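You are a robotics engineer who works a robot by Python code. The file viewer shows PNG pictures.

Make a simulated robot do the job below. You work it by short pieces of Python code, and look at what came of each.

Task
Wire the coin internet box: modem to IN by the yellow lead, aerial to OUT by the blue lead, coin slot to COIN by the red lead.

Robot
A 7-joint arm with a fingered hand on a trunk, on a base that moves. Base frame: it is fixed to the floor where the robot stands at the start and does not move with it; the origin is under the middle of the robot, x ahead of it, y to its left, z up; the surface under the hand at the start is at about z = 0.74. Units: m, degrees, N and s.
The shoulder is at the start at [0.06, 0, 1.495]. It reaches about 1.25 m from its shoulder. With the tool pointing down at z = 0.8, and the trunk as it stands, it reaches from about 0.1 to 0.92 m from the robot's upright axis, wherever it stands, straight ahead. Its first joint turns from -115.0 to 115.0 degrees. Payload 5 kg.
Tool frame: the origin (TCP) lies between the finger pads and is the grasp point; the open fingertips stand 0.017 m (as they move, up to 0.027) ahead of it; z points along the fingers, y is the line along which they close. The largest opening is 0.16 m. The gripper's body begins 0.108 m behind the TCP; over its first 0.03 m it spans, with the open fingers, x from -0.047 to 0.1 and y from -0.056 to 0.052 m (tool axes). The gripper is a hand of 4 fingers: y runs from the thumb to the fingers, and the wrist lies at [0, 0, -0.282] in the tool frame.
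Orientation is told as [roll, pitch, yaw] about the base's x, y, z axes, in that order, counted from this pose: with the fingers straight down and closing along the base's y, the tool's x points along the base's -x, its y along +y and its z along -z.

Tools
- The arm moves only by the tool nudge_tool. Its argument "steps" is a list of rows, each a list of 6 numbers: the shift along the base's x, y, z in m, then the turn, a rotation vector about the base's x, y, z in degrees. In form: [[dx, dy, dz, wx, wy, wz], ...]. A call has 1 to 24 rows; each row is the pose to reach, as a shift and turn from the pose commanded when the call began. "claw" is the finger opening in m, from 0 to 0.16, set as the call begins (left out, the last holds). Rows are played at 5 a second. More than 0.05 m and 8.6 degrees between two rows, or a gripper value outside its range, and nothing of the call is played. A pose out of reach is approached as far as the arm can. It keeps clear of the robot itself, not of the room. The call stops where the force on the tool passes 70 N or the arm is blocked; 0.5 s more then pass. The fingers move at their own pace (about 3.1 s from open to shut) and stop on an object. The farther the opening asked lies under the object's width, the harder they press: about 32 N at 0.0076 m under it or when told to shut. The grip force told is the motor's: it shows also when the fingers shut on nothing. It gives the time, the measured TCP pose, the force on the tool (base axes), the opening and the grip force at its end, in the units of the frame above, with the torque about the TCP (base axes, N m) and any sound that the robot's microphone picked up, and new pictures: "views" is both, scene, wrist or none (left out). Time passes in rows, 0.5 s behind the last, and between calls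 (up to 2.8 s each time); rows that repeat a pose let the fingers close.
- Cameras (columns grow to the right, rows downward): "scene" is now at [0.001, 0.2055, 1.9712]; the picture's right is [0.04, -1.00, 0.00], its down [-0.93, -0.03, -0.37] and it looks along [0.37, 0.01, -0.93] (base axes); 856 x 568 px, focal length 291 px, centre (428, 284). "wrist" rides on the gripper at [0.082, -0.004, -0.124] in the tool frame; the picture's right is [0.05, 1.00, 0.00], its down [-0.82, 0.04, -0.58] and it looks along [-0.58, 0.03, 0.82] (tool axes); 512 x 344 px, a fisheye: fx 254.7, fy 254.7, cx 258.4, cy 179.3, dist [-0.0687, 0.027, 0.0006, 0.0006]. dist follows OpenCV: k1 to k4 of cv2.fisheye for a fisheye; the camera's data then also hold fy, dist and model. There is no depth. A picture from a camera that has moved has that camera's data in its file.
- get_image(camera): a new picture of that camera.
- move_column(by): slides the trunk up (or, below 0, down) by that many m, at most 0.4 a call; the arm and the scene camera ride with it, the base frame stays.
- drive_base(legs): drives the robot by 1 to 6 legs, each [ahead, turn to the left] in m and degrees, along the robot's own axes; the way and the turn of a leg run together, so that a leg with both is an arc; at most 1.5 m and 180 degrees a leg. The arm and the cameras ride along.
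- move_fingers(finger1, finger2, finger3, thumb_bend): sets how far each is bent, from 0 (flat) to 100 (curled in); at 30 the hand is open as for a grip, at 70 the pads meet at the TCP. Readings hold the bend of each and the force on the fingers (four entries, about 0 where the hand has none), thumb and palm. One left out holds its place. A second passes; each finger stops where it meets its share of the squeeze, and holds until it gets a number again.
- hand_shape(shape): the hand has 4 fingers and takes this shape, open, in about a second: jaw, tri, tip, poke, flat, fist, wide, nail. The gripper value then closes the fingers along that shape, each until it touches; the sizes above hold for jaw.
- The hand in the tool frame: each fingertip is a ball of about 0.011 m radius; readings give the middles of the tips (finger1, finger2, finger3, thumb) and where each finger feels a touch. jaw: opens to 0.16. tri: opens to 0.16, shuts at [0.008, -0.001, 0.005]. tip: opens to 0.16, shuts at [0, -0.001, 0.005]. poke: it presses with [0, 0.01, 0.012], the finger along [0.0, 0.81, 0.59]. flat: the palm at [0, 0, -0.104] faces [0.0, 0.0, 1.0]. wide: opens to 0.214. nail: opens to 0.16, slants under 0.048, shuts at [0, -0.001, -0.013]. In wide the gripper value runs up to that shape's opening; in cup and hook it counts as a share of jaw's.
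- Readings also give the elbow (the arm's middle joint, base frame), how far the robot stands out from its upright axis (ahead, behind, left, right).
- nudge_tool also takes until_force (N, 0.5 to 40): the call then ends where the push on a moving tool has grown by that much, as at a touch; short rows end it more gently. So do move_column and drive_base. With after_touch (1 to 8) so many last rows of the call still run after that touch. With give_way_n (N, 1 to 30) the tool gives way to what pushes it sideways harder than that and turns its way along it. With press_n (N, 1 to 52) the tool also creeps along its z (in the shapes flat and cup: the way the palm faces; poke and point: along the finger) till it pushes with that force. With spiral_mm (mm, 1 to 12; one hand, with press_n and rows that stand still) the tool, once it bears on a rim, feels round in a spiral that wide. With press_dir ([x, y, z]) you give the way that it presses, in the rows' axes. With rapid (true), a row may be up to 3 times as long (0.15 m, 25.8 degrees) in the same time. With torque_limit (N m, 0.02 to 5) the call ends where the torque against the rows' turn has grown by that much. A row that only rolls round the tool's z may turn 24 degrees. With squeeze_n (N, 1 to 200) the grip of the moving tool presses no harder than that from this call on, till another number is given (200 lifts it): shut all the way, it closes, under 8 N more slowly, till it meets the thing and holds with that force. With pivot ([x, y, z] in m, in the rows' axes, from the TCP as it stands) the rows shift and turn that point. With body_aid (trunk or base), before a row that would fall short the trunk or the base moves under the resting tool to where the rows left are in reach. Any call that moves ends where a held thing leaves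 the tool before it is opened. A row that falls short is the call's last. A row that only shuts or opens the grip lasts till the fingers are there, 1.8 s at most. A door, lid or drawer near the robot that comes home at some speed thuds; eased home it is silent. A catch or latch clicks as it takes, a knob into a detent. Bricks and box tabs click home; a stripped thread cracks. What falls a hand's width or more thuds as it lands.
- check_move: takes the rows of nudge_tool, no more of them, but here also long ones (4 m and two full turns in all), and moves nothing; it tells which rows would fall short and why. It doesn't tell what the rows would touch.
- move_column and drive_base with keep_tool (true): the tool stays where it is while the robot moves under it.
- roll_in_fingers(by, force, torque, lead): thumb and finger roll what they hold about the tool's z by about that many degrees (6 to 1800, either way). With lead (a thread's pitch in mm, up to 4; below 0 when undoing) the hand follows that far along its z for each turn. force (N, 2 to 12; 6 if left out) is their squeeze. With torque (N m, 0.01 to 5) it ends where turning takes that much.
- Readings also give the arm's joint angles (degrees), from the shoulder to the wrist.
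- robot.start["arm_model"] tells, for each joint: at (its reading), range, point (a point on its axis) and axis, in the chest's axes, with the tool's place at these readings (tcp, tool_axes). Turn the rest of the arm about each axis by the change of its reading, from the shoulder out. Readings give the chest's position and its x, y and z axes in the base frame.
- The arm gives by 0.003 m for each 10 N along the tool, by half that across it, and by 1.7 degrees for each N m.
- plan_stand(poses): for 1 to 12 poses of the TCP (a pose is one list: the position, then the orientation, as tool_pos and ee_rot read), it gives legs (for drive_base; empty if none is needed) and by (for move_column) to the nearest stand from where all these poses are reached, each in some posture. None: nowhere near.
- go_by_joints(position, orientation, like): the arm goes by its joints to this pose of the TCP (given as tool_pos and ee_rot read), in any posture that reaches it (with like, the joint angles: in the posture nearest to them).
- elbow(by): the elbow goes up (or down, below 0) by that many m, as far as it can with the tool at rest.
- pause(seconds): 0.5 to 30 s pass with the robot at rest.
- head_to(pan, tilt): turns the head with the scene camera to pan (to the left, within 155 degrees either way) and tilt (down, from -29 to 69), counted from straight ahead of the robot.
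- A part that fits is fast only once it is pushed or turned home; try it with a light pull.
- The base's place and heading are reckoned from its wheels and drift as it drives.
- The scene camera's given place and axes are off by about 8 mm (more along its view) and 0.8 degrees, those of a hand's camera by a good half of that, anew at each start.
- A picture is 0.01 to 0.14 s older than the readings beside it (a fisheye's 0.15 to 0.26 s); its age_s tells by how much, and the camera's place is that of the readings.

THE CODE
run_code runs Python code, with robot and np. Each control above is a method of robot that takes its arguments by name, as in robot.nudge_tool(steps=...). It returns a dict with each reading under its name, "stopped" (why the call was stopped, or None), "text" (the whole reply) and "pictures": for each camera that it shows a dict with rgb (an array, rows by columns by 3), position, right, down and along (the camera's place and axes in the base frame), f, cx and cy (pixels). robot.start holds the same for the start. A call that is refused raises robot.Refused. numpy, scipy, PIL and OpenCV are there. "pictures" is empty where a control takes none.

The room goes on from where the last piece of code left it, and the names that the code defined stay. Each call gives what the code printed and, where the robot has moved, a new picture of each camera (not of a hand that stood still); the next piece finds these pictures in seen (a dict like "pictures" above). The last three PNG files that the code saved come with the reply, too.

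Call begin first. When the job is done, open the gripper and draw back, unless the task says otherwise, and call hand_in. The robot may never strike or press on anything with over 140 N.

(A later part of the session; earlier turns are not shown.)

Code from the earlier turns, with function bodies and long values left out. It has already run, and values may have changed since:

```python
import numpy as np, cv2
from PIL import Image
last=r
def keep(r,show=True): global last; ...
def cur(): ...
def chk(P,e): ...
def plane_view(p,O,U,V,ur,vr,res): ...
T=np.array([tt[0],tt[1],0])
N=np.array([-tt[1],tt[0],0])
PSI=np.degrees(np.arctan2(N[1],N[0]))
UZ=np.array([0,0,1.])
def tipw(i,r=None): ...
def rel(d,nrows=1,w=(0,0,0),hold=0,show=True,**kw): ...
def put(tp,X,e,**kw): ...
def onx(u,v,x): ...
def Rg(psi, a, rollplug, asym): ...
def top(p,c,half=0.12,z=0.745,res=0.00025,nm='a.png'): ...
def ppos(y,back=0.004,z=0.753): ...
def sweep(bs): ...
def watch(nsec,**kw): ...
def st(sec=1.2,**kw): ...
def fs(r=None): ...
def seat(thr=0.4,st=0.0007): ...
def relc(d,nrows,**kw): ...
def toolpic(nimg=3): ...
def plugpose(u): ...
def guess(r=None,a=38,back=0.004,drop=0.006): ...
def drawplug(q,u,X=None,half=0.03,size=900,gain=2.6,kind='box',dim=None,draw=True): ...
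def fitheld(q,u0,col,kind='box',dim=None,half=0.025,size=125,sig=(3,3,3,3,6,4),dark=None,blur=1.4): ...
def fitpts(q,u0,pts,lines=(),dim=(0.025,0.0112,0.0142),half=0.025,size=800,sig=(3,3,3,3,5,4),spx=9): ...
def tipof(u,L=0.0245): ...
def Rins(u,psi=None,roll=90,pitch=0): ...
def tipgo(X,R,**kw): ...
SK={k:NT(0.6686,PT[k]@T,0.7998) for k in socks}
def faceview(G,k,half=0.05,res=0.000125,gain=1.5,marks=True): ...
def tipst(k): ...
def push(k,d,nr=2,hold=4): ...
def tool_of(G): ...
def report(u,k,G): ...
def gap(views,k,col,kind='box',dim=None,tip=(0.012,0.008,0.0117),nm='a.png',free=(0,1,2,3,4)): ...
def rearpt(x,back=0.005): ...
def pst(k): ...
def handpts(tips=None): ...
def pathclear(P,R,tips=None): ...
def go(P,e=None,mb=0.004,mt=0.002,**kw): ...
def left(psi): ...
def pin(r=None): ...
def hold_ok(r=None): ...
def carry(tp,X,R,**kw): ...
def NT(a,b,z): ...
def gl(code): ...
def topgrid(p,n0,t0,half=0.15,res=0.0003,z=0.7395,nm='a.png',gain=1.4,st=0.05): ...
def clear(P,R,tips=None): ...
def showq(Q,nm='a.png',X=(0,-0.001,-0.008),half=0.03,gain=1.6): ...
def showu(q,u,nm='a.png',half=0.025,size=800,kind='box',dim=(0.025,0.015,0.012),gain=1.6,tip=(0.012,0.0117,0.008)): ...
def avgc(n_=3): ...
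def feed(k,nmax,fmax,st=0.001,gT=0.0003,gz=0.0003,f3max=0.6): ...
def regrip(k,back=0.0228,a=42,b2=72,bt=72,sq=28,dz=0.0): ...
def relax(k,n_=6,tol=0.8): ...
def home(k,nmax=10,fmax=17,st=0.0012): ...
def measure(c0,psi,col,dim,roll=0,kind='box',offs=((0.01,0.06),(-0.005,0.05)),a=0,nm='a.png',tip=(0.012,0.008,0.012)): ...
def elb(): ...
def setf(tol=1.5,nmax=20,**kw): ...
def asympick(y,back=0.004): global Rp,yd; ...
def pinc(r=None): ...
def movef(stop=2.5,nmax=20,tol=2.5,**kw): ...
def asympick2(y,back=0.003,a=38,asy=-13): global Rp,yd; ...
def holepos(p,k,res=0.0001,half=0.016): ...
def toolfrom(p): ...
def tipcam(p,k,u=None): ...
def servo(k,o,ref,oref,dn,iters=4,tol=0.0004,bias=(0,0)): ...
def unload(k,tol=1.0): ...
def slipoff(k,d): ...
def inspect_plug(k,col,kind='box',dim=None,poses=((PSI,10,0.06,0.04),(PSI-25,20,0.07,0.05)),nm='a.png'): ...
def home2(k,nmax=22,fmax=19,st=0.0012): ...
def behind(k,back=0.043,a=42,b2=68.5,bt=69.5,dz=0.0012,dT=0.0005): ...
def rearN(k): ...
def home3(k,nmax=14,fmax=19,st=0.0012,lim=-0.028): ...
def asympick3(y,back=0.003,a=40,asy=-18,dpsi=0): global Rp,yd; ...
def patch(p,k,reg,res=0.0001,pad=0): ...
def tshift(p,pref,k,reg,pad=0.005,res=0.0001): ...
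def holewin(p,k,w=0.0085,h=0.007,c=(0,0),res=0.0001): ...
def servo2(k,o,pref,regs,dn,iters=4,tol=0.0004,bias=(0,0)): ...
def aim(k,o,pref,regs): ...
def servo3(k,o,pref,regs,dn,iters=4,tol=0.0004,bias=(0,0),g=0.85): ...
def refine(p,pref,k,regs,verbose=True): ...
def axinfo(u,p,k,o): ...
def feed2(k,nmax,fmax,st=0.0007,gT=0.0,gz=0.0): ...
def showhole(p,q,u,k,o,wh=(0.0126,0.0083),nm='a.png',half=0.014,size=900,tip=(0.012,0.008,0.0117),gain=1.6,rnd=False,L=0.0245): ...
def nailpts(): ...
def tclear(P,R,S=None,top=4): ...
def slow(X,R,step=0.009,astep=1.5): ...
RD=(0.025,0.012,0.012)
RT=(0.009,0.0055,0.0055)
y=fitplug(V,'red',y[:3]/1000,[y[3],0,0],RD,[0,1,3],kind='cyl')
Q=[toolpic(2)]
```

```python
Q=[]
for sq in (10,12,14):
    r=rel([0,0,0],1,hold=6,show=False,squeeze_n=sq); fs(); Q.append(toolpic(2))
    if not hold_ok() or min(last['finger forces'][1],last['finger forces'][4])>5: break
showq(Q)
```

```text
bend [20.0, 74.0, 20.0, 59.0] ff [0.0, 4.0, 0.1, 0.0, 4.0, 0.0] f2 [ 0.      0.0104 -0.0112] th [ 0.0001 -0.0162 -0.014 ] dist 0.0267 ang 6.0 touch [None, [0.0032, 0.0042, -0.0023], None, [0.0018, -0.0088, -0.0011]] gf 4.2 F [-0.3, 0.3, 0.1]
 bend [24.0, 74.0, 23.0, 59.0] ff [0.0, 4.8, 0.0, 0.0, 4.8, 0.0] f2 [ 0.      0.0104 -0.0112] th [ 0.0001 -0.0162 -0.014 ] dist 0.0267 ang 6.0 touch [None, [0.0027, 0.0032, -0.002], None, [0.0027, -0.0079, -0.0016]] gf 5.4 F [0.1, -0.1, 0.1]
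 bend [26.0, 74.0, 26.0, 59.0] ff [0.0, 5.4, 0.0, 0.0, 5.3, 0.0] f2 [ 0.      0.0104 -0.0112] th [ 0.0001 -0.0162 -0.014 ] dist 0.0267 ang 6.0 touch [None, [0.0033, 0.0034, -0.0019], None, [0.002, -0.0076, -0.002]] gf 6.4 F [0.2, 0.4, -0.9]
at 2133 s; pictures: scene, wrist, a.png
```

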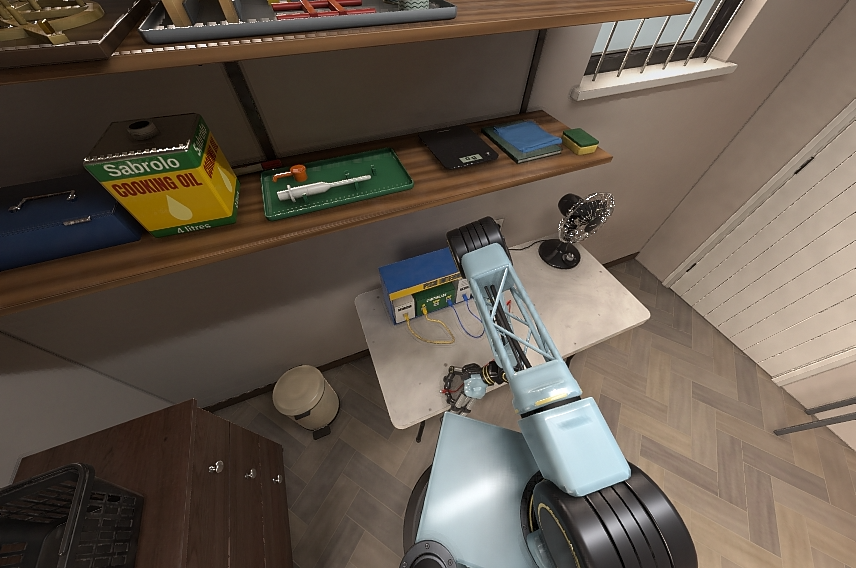

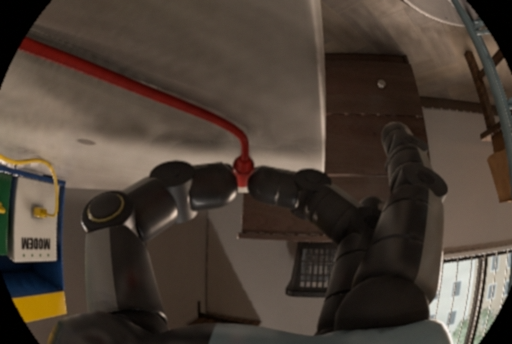

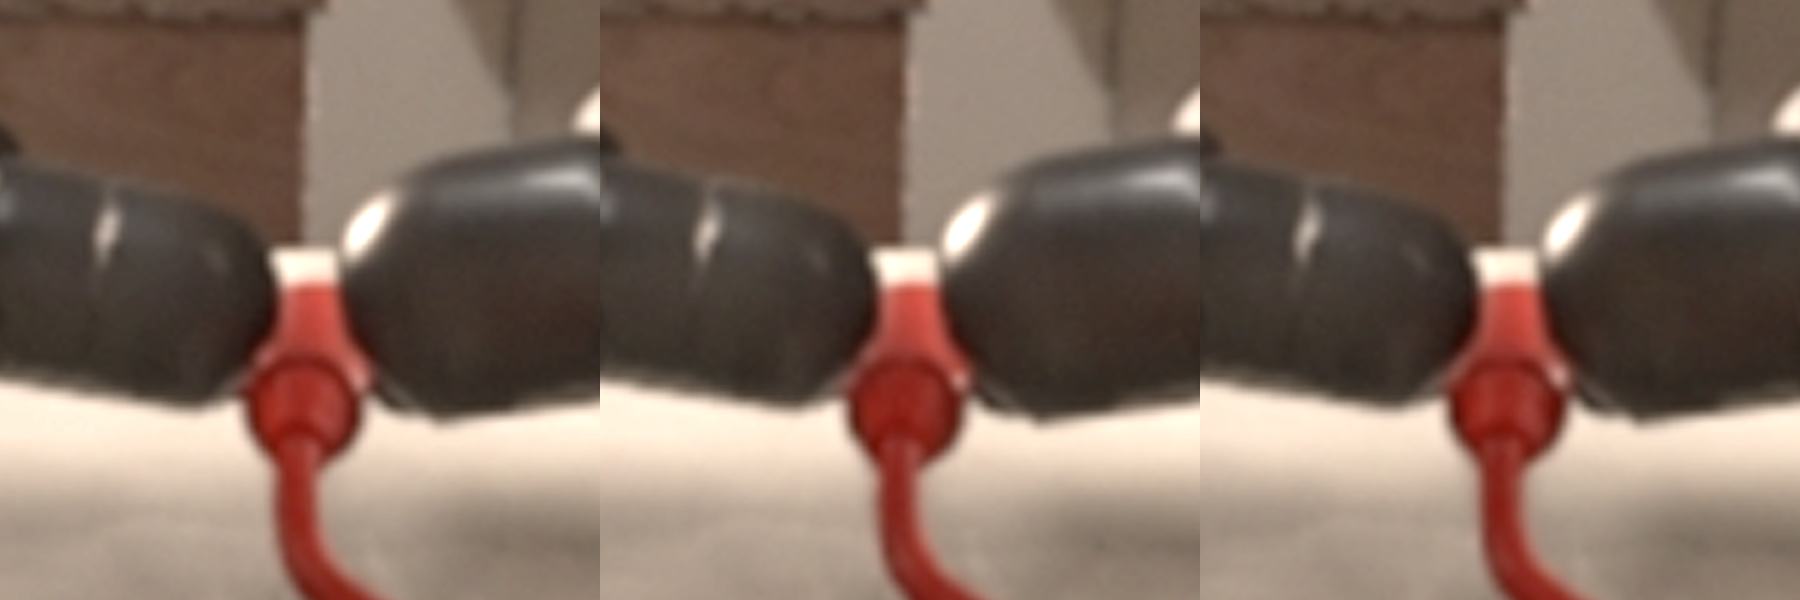

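```python
Q=[toolpic(2)]
ok=movef(finger3=100,stop=1.5,nmax=8); fs()
Q.append(toolpic(2)); showq(Q)
```

```text
[26.0, 74.0, 39.0, 59.0] [0.0, 5.4, 0.0, 0.1, 5.4, 0.0] [0.0, 0.0104, -0.0112] [0.0001, -0.0162, -0.014]
[26.0, 76.0, 52.0, 58.0] [0.1, 0.1, 0.0, 0.1, 0.0, 0.0] [0.0008, 0.0065, -0.0137] [0.0001, -0.0142, -0.0152]
weak hold
 bend [26.0, 76.0, 52.0, 58.0] ff [0.1, 0.1, 0.0, 0.1, 0.0, 0.0] f2 [ 0.0008  0.0065 -0.0137] th [ 0.0001 -0.0142 -0.0152] dist 0.0208 ang 4.1 touch None gf 0.0 F [0.4, -0.7, -0.8]
at 2136 s; pictures: scene, wrist, a.png
```

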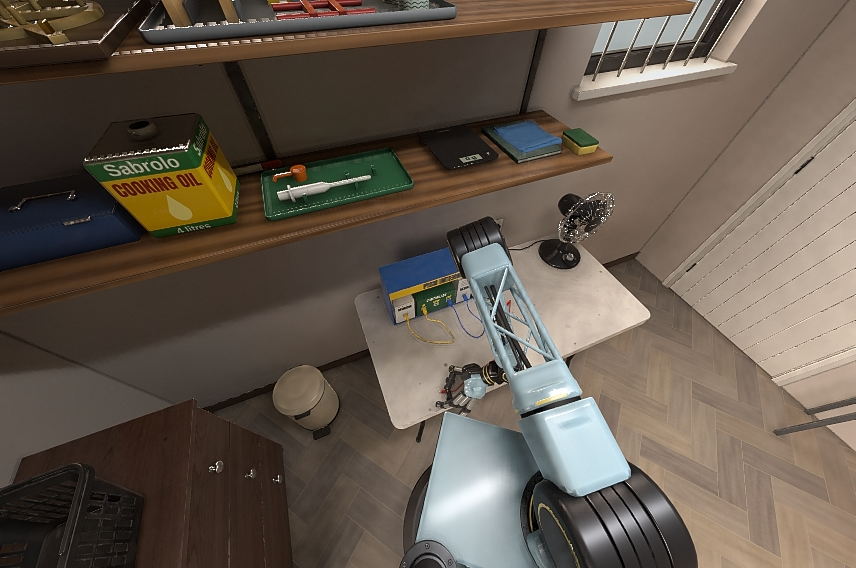

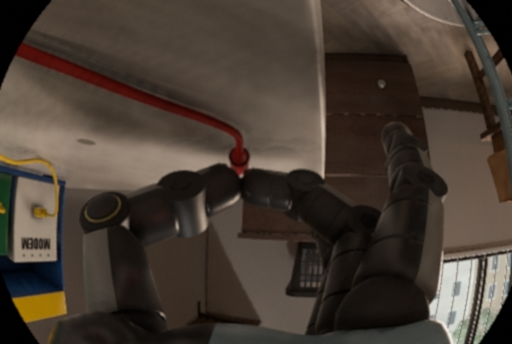

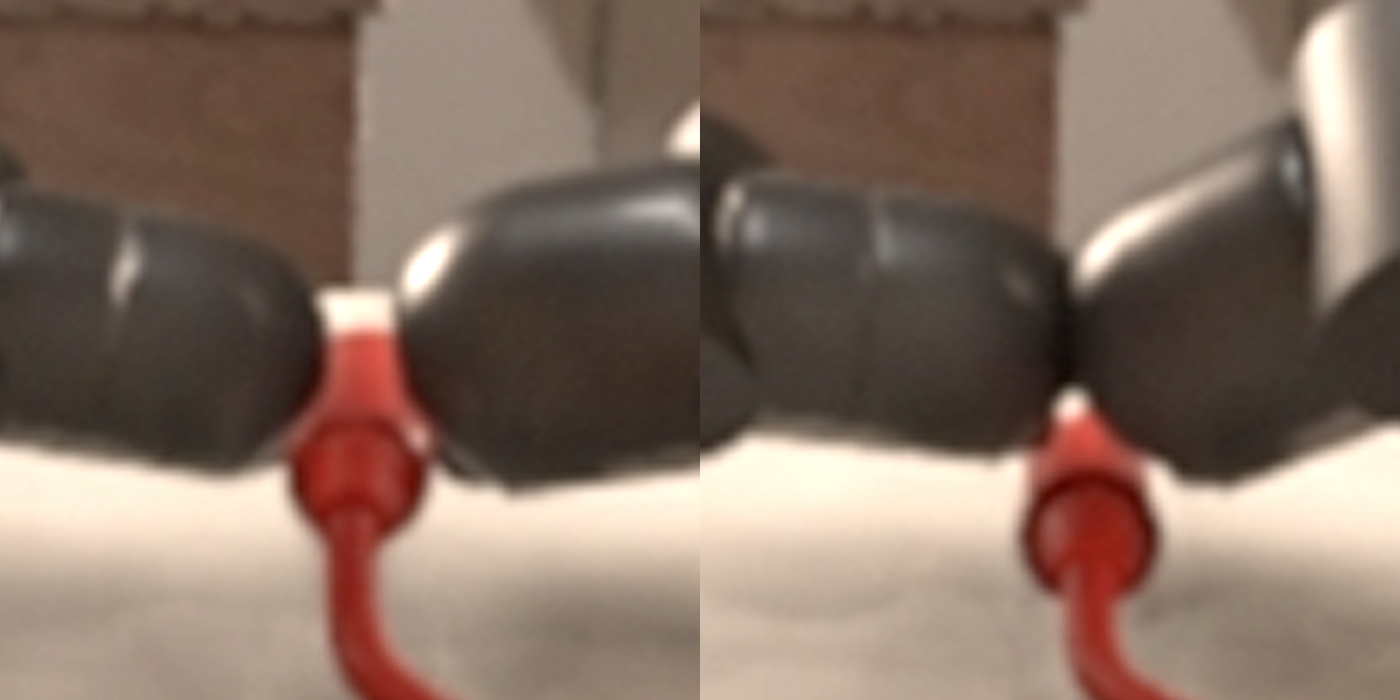

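```python
r=rel([0,0,0.002],1,hold=8,show=False,claw=0.03,squeeze_n=5); fs()
r=rel([0,0,0.05],5,hold=1,show=False); fs(); elb()
Pc,Rc=cur()
chk(SK['COIN']-N*0.10+UZ*0.02,Rg(PSI,45,0,0))
```

```text
bend [2.0, 68.0, 1.0, 53.0] ff [0.0, 0.0, 0.0, 0.1, 0.0, 0.0] f2 [ 0.0002  0.0248 -0.0118] th [ 0.0005 -0.0275 -0.0138] dist 0.0523 ang 2.2 touch None gf 0.1 F [0.0, 0.0, 0.8]
 bend [2.0, 68.0, 1.0, 53.0] ff [0.0, 0.0, 0.0, 0.1, 0.0, 0.0] f2 [ 0.0002  0.0248 -0.0118] th [ 0.0005 -0.0275 -0.0138] dist 0.0523 ang 2.2 touch None gf 0.1 F [-0.7, -0.1, 0.6]
elbow N,T,z 0.429 0.022 1.426 joints [-31.2, 76.9, -18.7, 125.5, -75.4, -66.9, -111.9]
every row is in reach
fingertips at the last pose, as now bent (base frame): [[0.383, 0.385, 0.81], [0.461, 0.321, 0.83], [0.416, 0.412, 0.853], [0.492, 0.278, 0.831]]
at 2139 s; pictures: scene, wrist
```

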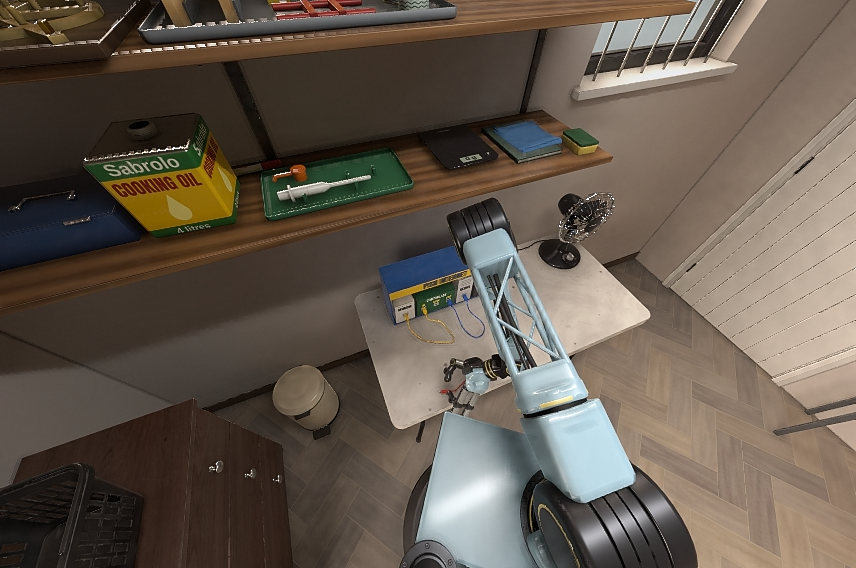

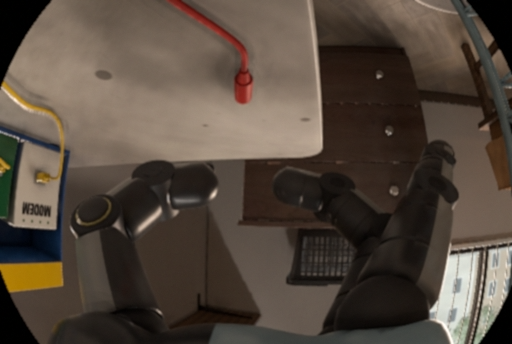

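```python
Pback,Rback=cur()
go(NT(0.42,0.02,0.87),Rg(75,40,0,0),show=False); elb()
go(NT(0.52,0.05,0.86),Rg(PSI,35,0,0),show=False); elb()
rel([0,0,0],1,hold=8,claw=0.12,show=False)
keep(robot.pause(seconds=0.6),False); pf=avgc(4)
def frontgrid(p,t0=-0.16,t1=0.34,z0=0.735,z1=0.94,res=0.0003,nm='a.png',n0=0.6686,gain=1.8):
    v=plane_view(p,NT(n0,0,0),T,UZ,(t0,t1),(z0,z1),res).astype(float); v=np.clip(255*(v/255*gain)**0.8,0,255).astype(np.uint8).copy()
    for a in np.arange(np.ceil(t0/0.02),np.floor(t1/0.02)+1)*0.02:
        u=int((a-t0)/res); cv2.line(v,(u,0),(u,14),(0,255,0),1); cv2.putText(v,'%.2f'%a,(u-14,26),0,0.4,(0,255,0))
    for a in np.arange(np.ceil(z0/0.02),np.floor(z1/0.02)+1)*0.02:
        w=int((z1-a)/res); cv2.line(v,(0,w),(14,w),(0,255,0),1); cv2.putText(v,'%.2f'%a,(16,w+4),0,0.4,(0,255,0))
    Image.fromarray(v).save(nm)
frontgrid(pf)
```

```text
elbow N,T,z 0.398 0.043 1.526 joints [-27.9, 65.3, -17.0, 132.4, -53.3, -62.0, -95.1]
elbow N,T,z 0.398 -0.025 1.547 joints [-35.3, 62.6, -10.5, 127.0, -16.3, -46.0, -79.4]
at 2147 s; pictures: scene, wrist, a.png
```

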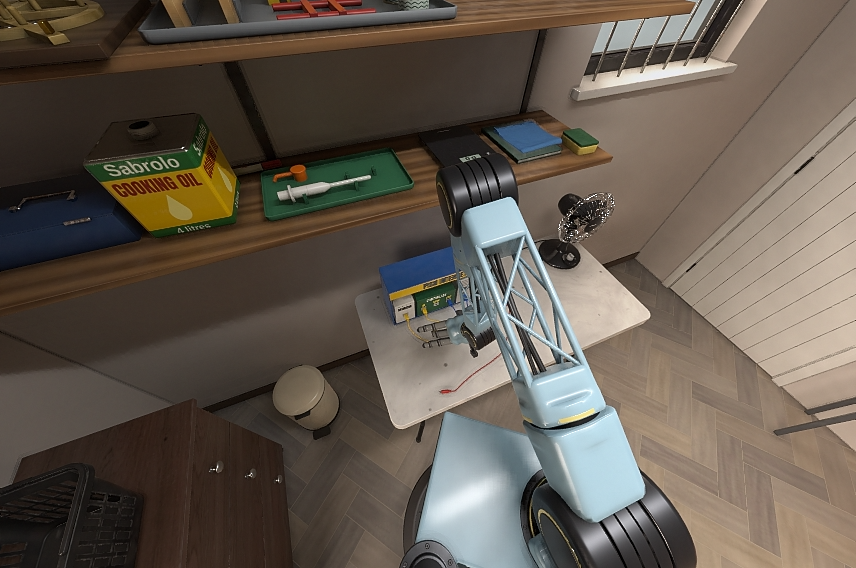

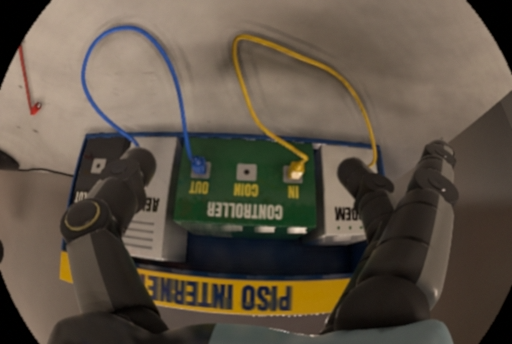

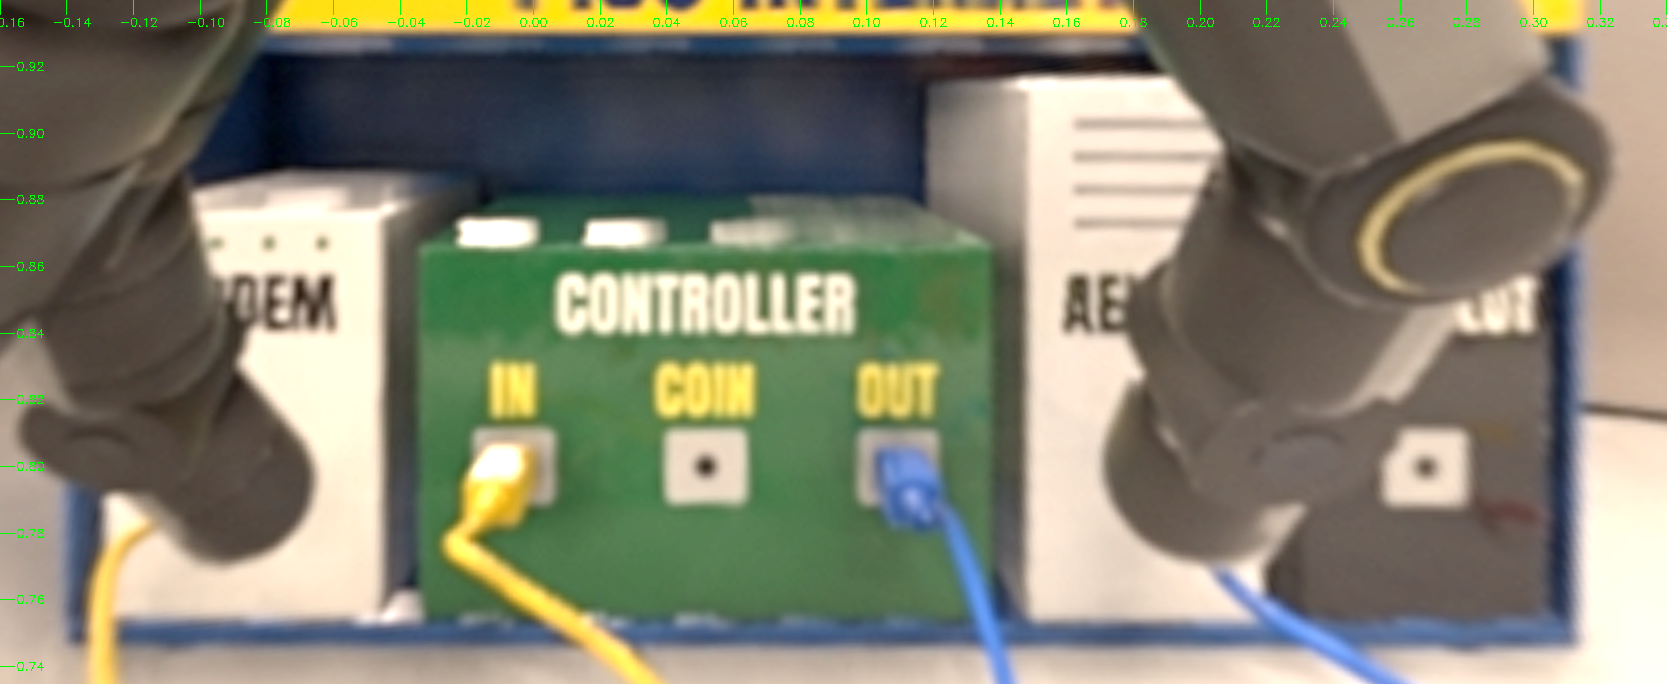

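```python
BOXES={'modem':([0.6686,-0.13,0.755],[0.8,-0.044,0.878]),'ctrl':([0.6686,-0.035,0.755],[0.8,0.138,0.867]),'comp':([0.672,-0.025,0.86],[0.8,0.13,0.875]),'aer':([0.6686,0.148,0.755],[0.8,0.222,0.918]),'slot':([0.6686,0.228,0.755],[0.8,0.306,0.92]),
'band':([0.660,-0.14,0.925],[0.85,0.317,0.97]),'floor':([0.660,-0.14,0.74],[0.85,0.317,0.755]),'wr':([0.660,0.308,0.74],[0.85,0.317,0.97]),'table':([0.277,-0.28,0.68],[1,1,0.7400])}
for kk in('modem','IN','OUT','aerial'):
    t_=SK[kk]@T; BOXES['p'+kk]=([0.6686-0.025,t_-0.0075,0.792],[0.6686,t_+0.0075,0.807]); BOXES['b'+kk]=([0.6686-0.037,t_-0.004,0.7955],[0.6686,t_+0.004,0.8035])
def dense(f3=(0.108,-0.001)):
    S=nailpts(); D={}
    L=[((0,-0.017,-0.014),0.0125,(0,-0.046,-0.02),0.014,'thumb d'),((0,-0.046,-0.02),0.014,(0,-0.062,-0.06),0.017,'thumb p'),((0,0.012,-0.012),0.011,(0,0.038,-0.016),0.013,'f2 d'),((0,0.038,-0.016),0.013,(0,0.058,-0.05),0.013,'f2 m')]
    for a,ra,b,rb,nm in L:
        for s in np.linspace(0,1,6): S.append((tuple(np.array(a)*(1-s)+np.array(b)*s),ra*(1-s)+rb*s,nm))
    return S
def bclear(P,R,S=None,top=6,skip=()):
    S=S or dense(); X=np.array([s[0] for s in S])@R.T+P; r=np.array([s[1] for s in S]); L=np.stack([X@N,X@T,X[:,2]],1); out=[]
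    for nm,(lo,hi) in BOXES.items():
        if nm in skip: continue
        q=np.maximum(np.array(lo)-L,L-np.array(hi)); d=np.linalg.norm(np.maximum(q,0),axis=1)+np.minimum(q.max(1),0)-r
        out.append((round(float(d.min())*1000,1),nm,S[d.argmin()][2]))
    return sorted(out)[:top]
PN=np.array([0.0025,-0.002,-0.002])
for roll in (30,35,40,45,50,55):
  for a in (41,30):
    R=Rg(PSI,a,roll,0); P=SK['COIN']-N*(0.0245-0.007)-R@PN
    print(roll,a,bclear(P,R))
R=Rg(PSI,41,45,0); chk(SK['COIN']-N*0.02-R@PN,R)
```

```text
30 41 [(-14.3, 'bOUT', 'thumb p'), (-10.2, 'pOUT', 'thd'), (-5.9, 'ctrl', 'f3'), (-2.6, 'comp', 'f3'), (-1.4, 'modem', 'f3'), (17.6, 'pIN', 'dip2')]
30 30 [(-17.5, 'bOUT', 'thumb p'), (-11.3, 'pOUT', 'thumb p'), (-9.6, 'ctrl', 'f3'), (-4.0, 'modem', 'f3'), (-2.0, 'comp', 'dip3'), (13.2, 'band', 'prox3')]
35 41 [(-12.8, 'bOUT', 'thumb p'), (-9.1, 'pOUT', 'thd'), (-6.2, 'comp', 'f3'), (1.2, 'ctrl', 'f3'), (5.3, 'modem', 'f3'), (18.4, 'band', 'pip3')]
35 30 [(-15.7, 'bOUT', 'thumb p'), (-11.3, 'pOUT', 'thumb p'), (-6.2, 'comp', 'f3'), (-3.0, 'ctrl', 'f3'), (2.2, 'modem', 'f3'), (11.4, 'band', 'pip3')]
40 41 [(-8.1, 'bOUT', 'thumb p'), (-5.7, 'pOUT', 'thd'), (-0.2, 'comp', 'f3'), (7.8, 'ctrl', 'f3'), (13.9, 'modem', 'f3'), (15.3, 'band', 'dip3')]
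40 30 [(-12.3, 'bOUT', 'thumb p'), (-9.1, 'pOUT', 'thumb p'), (-4.2, 'comp', 'f3'), (3.8, 'ctrl', 'f3'), (9.0, 'band', 'pip3'), (9.6, 'modem', 'f3')]
45 41 [(-4.0, 'bOUT', 'thumb p'), (-1.6, 'pOUT', 'thd'), (5.6, 'comp', 'f3'), (9.5, 'ctrl', 'dip2'), (11.2, 'band', 'dip3'), (16.9, 'floor', 'thumb d')]
45 30 [(-8.4, 'bOUT', 'thumb p'), (-5.6, 'pOUT', 'thumb p'), (2.0, 'comp', 'f3'), (6.1, 'ctrl', 'thd'), (7.3, 'band', 'pip3'), (16.0, 'floor', 'thumb d')]
50 41 [(0.7, 'bOUT', 'thumb p'), (2.4, 'pOUT', 'thumb p'), (7.8, 'band', 'dip3'), (9.5, 'ctrl', 'dip2'), (10.8, 'comp', 'f3'), (14.1, 'floor', 'thumb d')]
50 30 [(-3.2, 'bOUT', 'thumb p'), (-1.9, 'pOUT', 'thumb p'), (6.1, 'ctrl', 'thd'), (6.3, 'band', 'pip3'), (7.5, 'comp', 'f3'), (13.0, 'floor', 'thumb d')]
55 41 [(5.2, 'band', 'dip3'), (5.6, 'bOUT', 'thumb p'), (6.5, 'pOUT', 'thumb p'), (9.5, 'ctrl', 'dip2'), (11.4, 'floor', 'thd'), (15.2, 'comp', 'f3')]
55 30 [(2.0, 'bOUT', 'thumb p'), (2.3, 'pOUT', 'thumb p'), (6.1, 'ctrl', 'thd'), (6.2, 'band', 'pip3'), (9.7, 'floor', 'thd'), (12.2, 'comp', 'f3')]
every row is in reach
fingertips at the last pose, as now bent (base frame): [[0.466, 0.414, 0.882], [0.519, 0.403, 0.848], [0.519, 0.419, 0.911], [0.58, 0.321, 0.748]]
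at 2147 s; pictures: scene, wrist
```

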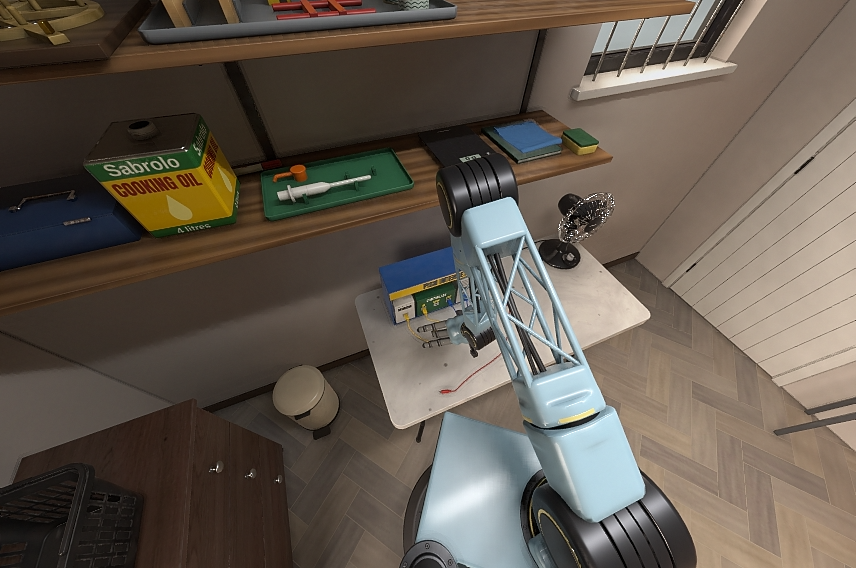

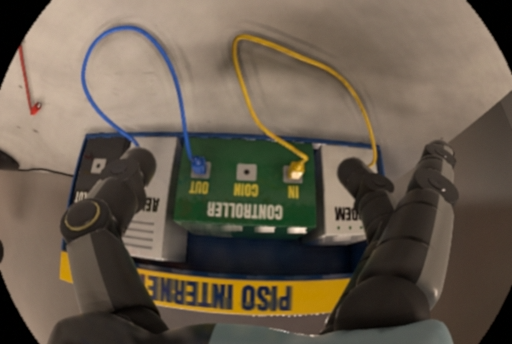

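```python
go(NT(0.42,0.02,0.87),Rg(75,35,0,0),show=False); elb()
r=robot.hand_shape(shape='tip'); keep(r,False)
rel([0,0,0],1,hold=3,claw=0.06,squeeze_n=19,show=False)
setf(finger1=0,finger3=100,finger2=62,thumb_bend=58,tol=2.1); print(last['fingertips'])
y,V=measure(y[:3]/1000,y[3],'red',RD,kind='cyl',tip=RT,offs=((0.03,0.07),(0.0,0.05)),a=20); elb()
print('N,T',y[:3]@N,y[:3]@T)
```

```text
elbow N,T,z 0.394 0.031 1.544 joints [-29.6, 62.9, -16.3, 132.6, -52.0, -55.4, -93.9]
setf 7 calls
 bend [0.0, 62.0, 99.0, 57.0] ff [0.0, 0.0, 0.1, 0.0, 0.0, 0.0] f2 [0.0004 0.0266 0.006 ] th [-0.0006 -0.0396  0.004 ] dist 0.0662 ang 1.7 touch None gf 0.1 F [-0.1, -0.4, 0.2]
[[0.0301, 0.1258, -0.0161], [0.0004, 0.0266, 0.006], [-0.0306, -0.025, -0.0507], [-0.0006, -0.0396, 0.004]]
fit c [228.7053 249.362  746.5   ] ypr [109.9462   0.       0.    ] dim [25. 12. 12.] rms 0.16031568109163435
elbow N,T,z 0.417 -0.104 1.489 joints [-45.9, 69.3, -19.3, 131.5, -58.8, -44.5, -109.6]
N,T 333.39637400364796 -57.74421582899344
at 2165 s; pictures: scene, wrist, a.png
```

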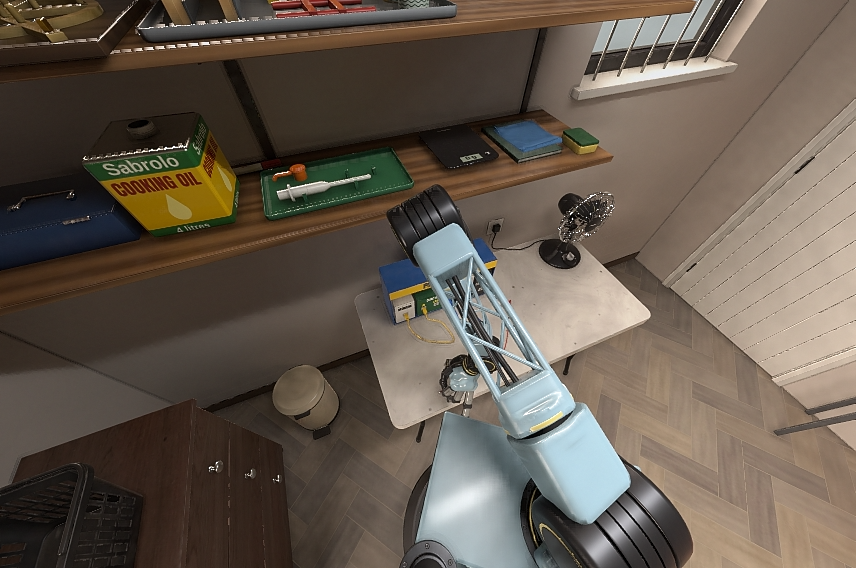

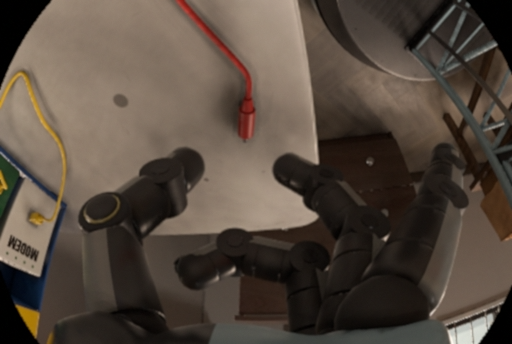

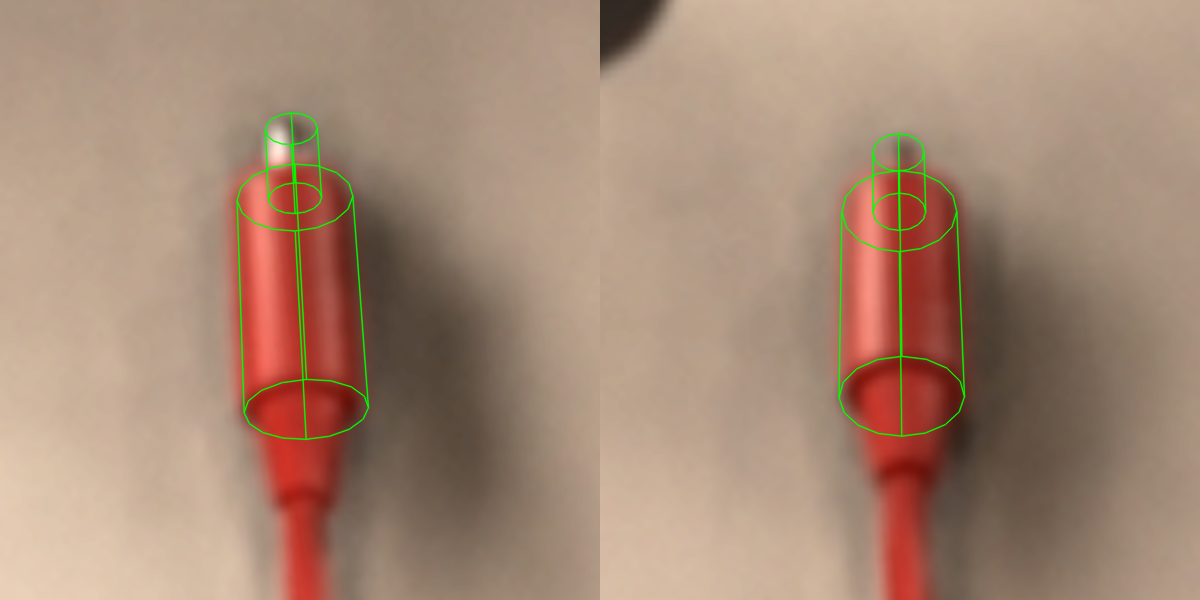

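```python
setf(finger2=69,thumb_bend=59,tol=1.2)
F2=np.array(last['fingertips'][1]); F2[0]=0
Rp=Rg(y[3],42,0,0); yd=left(y[3])
X=ppos(y,0.004,z=0.7515)+yd*(0.0162+0.0025)
put(F2,X+UZ*0.03,Rp,show=False,mt=-0.02); put(F2,X+UZ*0.012,Rp,show=False,step=0.01,mt=-0.02); elb()
r=put(F2,X+UZ*0.004,Rp,step=0.004,until_force=2.5,show=False,mt=-0.03); print(r['stopped']); fs()
for i in range(12):
    if max(last['finger forces'])>0.5: break
    rel([0,0,-0.0007],hold=1,show=False)
fs(); print([tipw(i) for i in (0,1,3)],y[:3])
Q=[toolpic(2)]; showq(Q,X=(0,-0.003,0.008))
```

```text
setf 1 calls
 bend [0.0, 68.0, 100.0, 59.0] ff [0.0, 0.0, 0.0, 0.0, 0.0, 0.1] f2 [-0.0002  0.0143  0.0067] th [ 0.0001 -0.0351  0.004 ] dist 0.0495 ang 3.1 touch None gf 0.2 F [-0.5, -0.4, 0.9]
elbow N,T,z 0.428 0.035 1.4 joints [-29.2, 79.5, -16.4, 123.5, -72.3, -62.8, -113.6]
None
 bend [0.0, 69.0, 100.0, 59.0] ff [0.0, 0.0, 0.1, 0.1, 0.1, 0.0] f2 [0.0004 0.012  0.0072] th [ 0.0001 -0.0351  0.004 ] dist 0.0472 ang 3.9 touch None gf 0.0 F [0.0, -0.4, -0.1]
 bend [0.0, 69.0, 100.0, 59.0] ff [0.0, 0.0, 0.0, 0.0, 0.9, 0.0] f2 [0.0004 0.012  0.0072] th [ 0.0001 -0.0351  0.004 ] dist 0.0472 ang 3.9 touch [None, None, None, [0.0073, -0.0393, 0.0192]] gf 0.6 F [-0.1, -0.2, 1.0]
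[array([0.1214, 0.1655, 0.751 ]), array([0.2155, 0.2397, 0.7535]), array([0.2604, 0.254 , 0.7562])] [228.7053 249.362  746.5   ]
at 2171 s; pictures: scene, wrist, a.png
```

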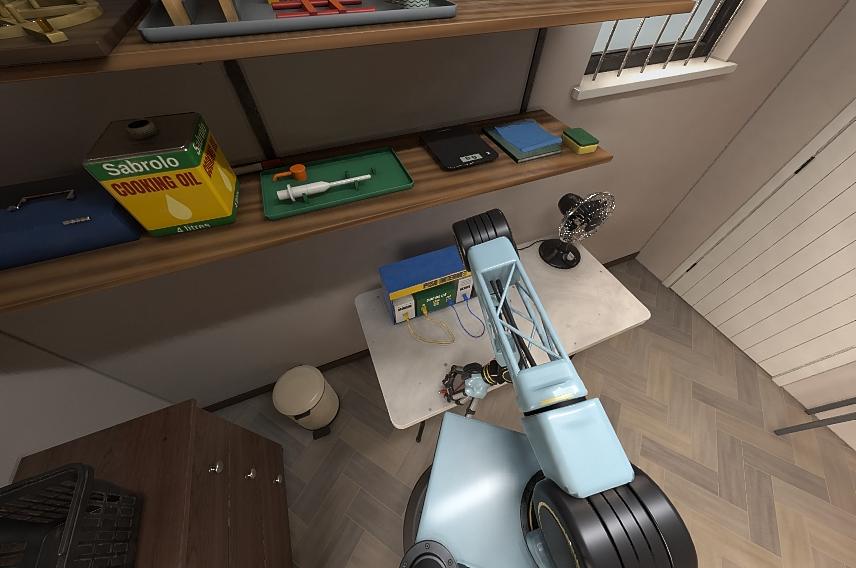

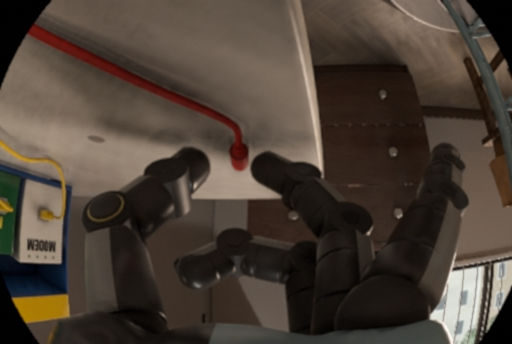

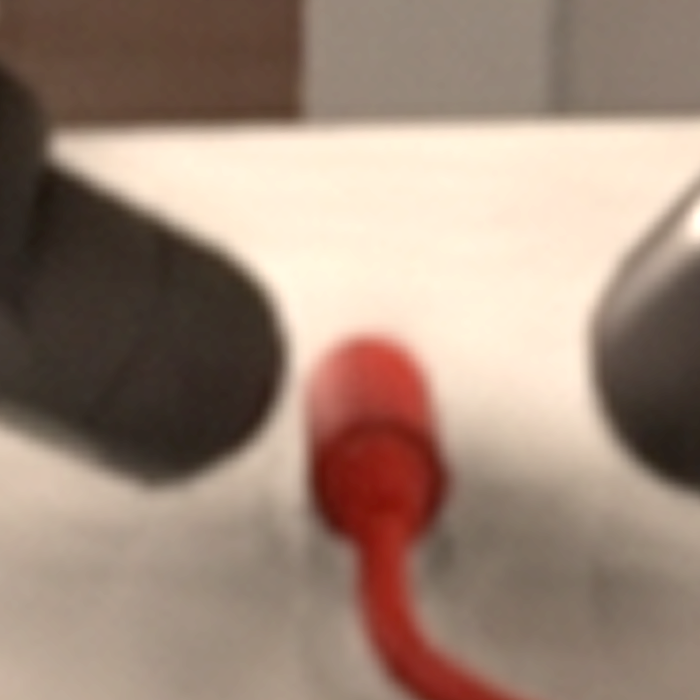

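```python
Xf=tipw(1); F2=np.array([0,0.012,0.0072])
Rp=Rg(y[3],42,-6,4)
put(F2,Xf+UZ*0.0005,Rp,show=False,step=0.002,astep=2,mt=-0.03); fs(); print([tipw(i) for i in (1,3)])
Q=[toolpic(2)]
for b in (63,65):
    r=robot.move_fingers(thumb_bend=b); keep(r,False); keep(robot.pause(seconds=0.6),False); fs(); Q.append(toolpic(2))
print([tipw(i) for i in (1,3)])
showq(Q,X=(0,-0.003,0.008))
p=avgc(2); topgrid(p,0.31,-0.06,half=0.07,res=0.00015,z=0.740,nm='b.png',st=0.01)
chk(NT(0.287,-0.07,0.757),Rg(135,42,-20,4))
```

```text
bend [0.0, 69.0, 100.0, 59.0] ff [0.0, 0.1, 0.0, 0.1, 0.0, 0.0] f2 [0.0004 0.012  0.0072] th [-0.0008 -0.0336  0.0043] dist 0.0457 ang 3.6 touch None gf 0.1 F [0.8, -0.3, -0.7]
[array([0.2141, 0.2397, 0.7532]), array([0.2563, 0.2563, 0.7586])]
 bend [0.0, 69.0, 100.0, 63.0] ff [0.0, 0.0, 0.0, 0.1, 0.1, 0.0] f2 [0.0004 0.012  0.0072] th [ 0.0001 -0.0265  0.0044] dist 0.0386 ang 4.2 touch None gf 0.0 F [-0.8, -0.2, 0.3]
 bend [0.0, 69.0, 100.0, 65.0] ff [0.1, 0.1, 0.0, 0.1, 0.0, 0.1] f2 [0.0004 0.012  0.0072] th [ 0.0001 -0.0223  0.0045] dist 0.0344 ang 4.5 touch None gf 0.1 F [-0.2, 0.1, -0.2]
[array([0.2141, 0.2398, 0.7532]), array([0.2462, 0.2515, 0.7573])]
every row is in reach
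fingertips at the last pose, as now bent (base frame): [[0.131, 0.12, 0.713], [0.175, 0.225, 0.748], [0.199, 0.227, 0.821], [0.199, 0.249, 0.761]]
at 2175 s; pictures: scene, wrist, a.png, b.png
```

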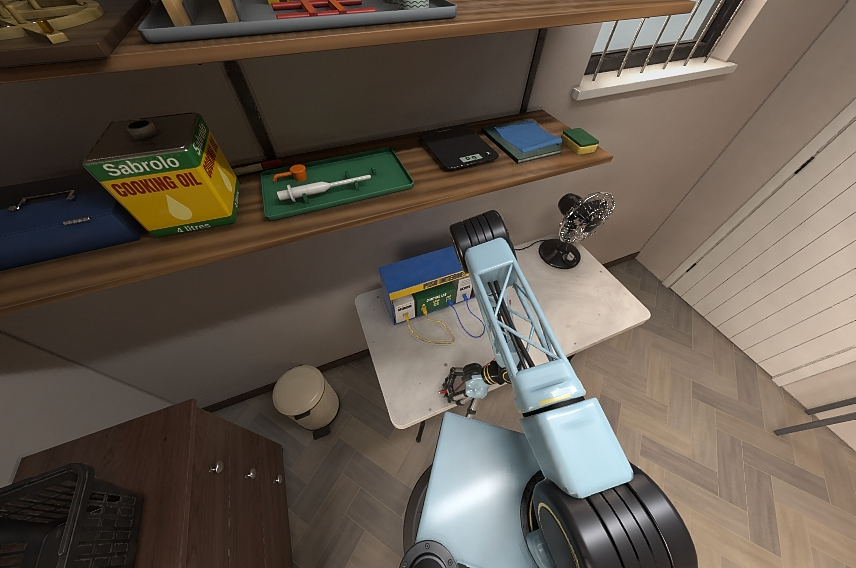

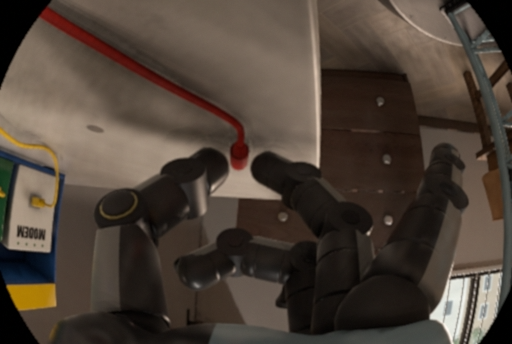

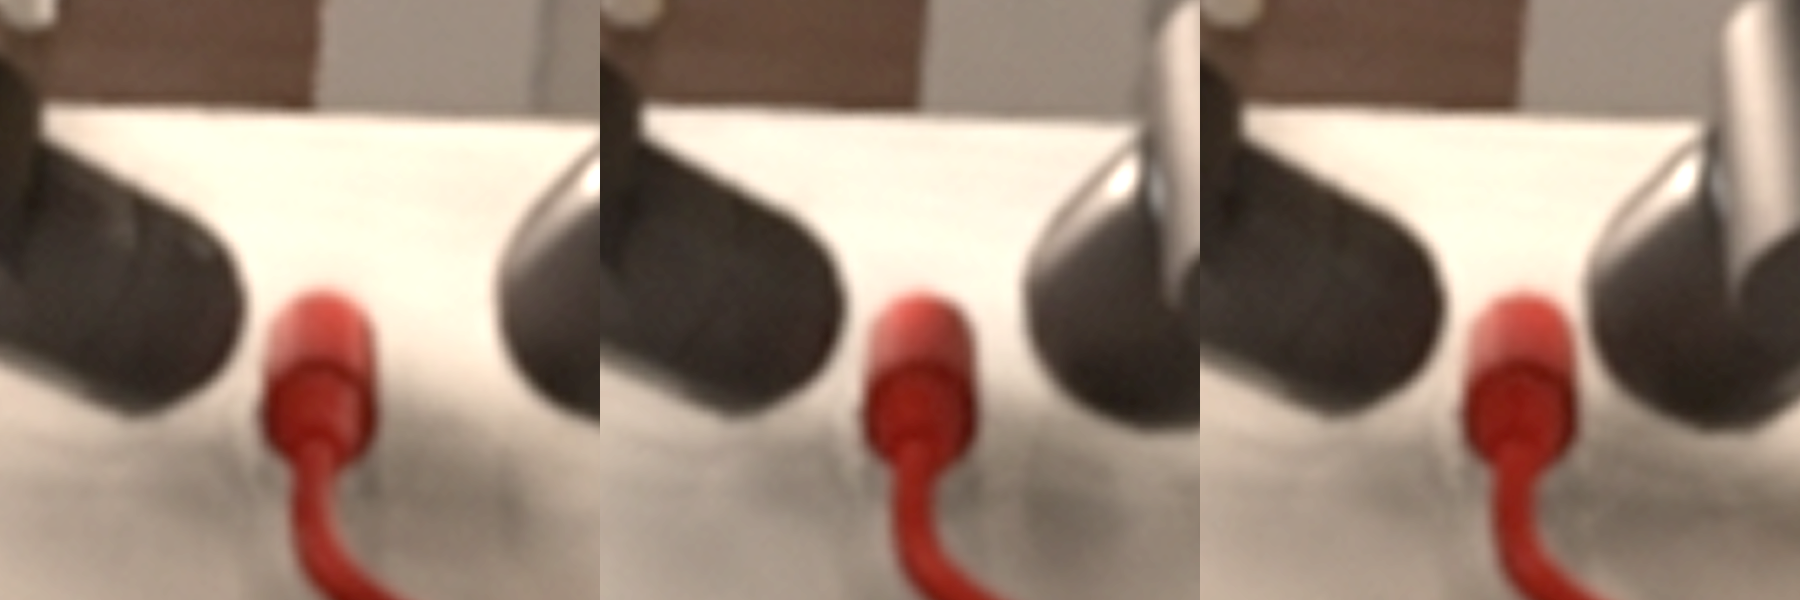

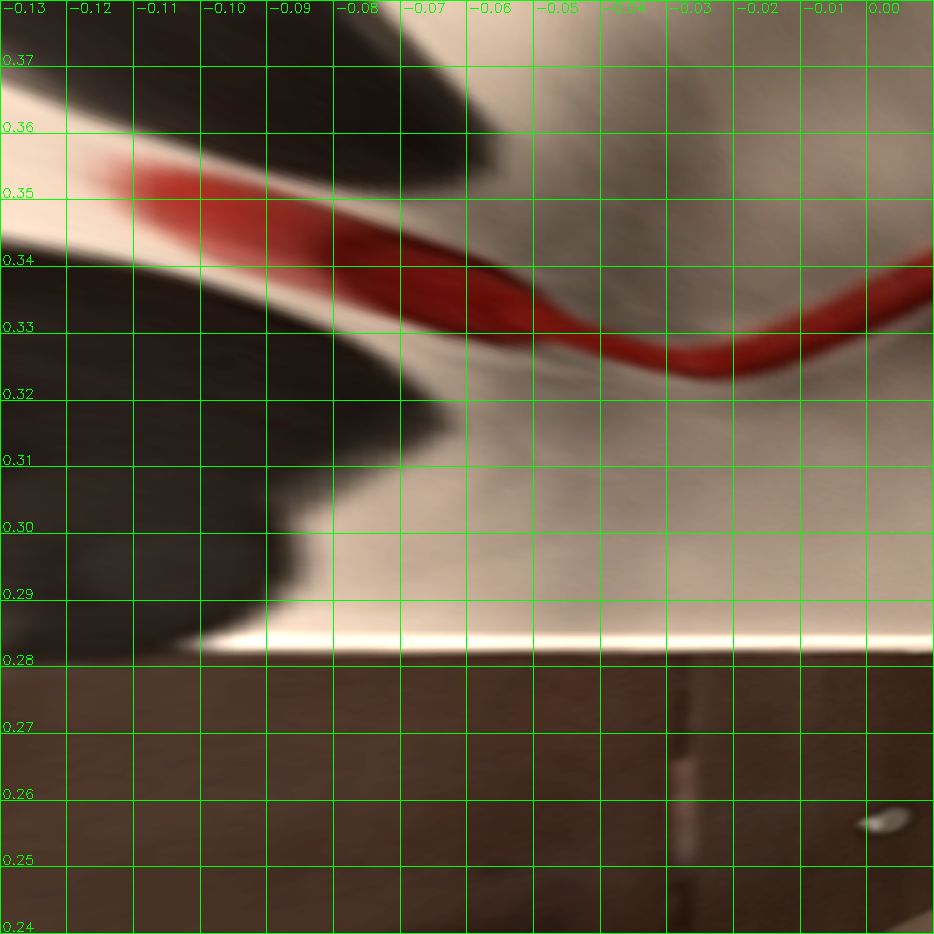

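```python
rel([0,0,-0.001],hold=2,show=False); fs(); print([tipw(i) for i in (1,3)])
Q=[]
for b in (67,68.5,69.5,70.5,71.5):
    r=robot.move_fingers(thumb_bend=b); keep(r,False); keep(robot.pause(seconds=0.6),False); print(b); fs(); Q.append(toolpic(2))
    if min(last['finger forces'][1],last['finger forces'][4])>1.0: break
print([tipw(i) for i in (1,3)])
showq(Q[-3:],X=(0,-0.003,0.008))
```

```text
bend [0.0, 69.0, 100.0, 65.0] ff [0.0, 0.9, 0.1, 0.0, 0.0, 0.0] f2 [-0.0006  0.0132  0.0058] th [ 0.0001 -0.0223  0.0045] dist 0.0355 ang 2.1 touch [None, [0.0062, 0.0099, 0.0184], None, None] gf 0.7 F [0.2, -0.7, 1.0]
[array([0.2133, 0.2391, 0.7532]), array([0.2465, 0.2515, 0.7555])]
67
 bend [0.0, 69.0, 100.0, 66.0] ff [0.0, 0.3, 0.0, 0.1, 0.0, 0.1] f2 [-0.0004  0.0125  0.0059] th [-0.0003 -0.0181  0.0046] dist 0.0306 ang 2.4 touch [None, [0.0058, 0.0099, 0.0184], None, None] gf 0.1 F [0.2, -0.1, 1.2]
68.5
 bend [0.0, 69.0, 100.0, 68.0] ff [0.0, 0.5, 0.1, 0.0, 0.5, 0.0] f2 [0.0002 0.0122 0.0061] th [ 0.0003 -0.0168  0.0043] dist 0.0291 ang 3.6 touch [None, [0.0045, 0.006, 0.0131], None, [0.0038, -0.0068, 0.0091]] gf 0.6 F [0.3, -0.8, 0.8]
69.5
 bend [0.0, 66.0, 100.0, 70.0] ff [0.0, 1.3, 0.0, 0.0, 3.4, 0.0] f2 [-0.0001  0.0177  0.007 ] th [ 0.0001 -0.0098  0.006 ] dist 0.0275 ang 2.1 touch [None, [0.005, 0.0131, 0.0161], None, [0.0045, -0.0055, 0.0136]] gf 2.5 F [1.5, 1.2, 4.3]
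[array([0.2101, 0.238 , 0.7546]), array([0.2357, 0.2478, 0.7567])]
at 2181 s; pictures: scene, wrist, a.png
```

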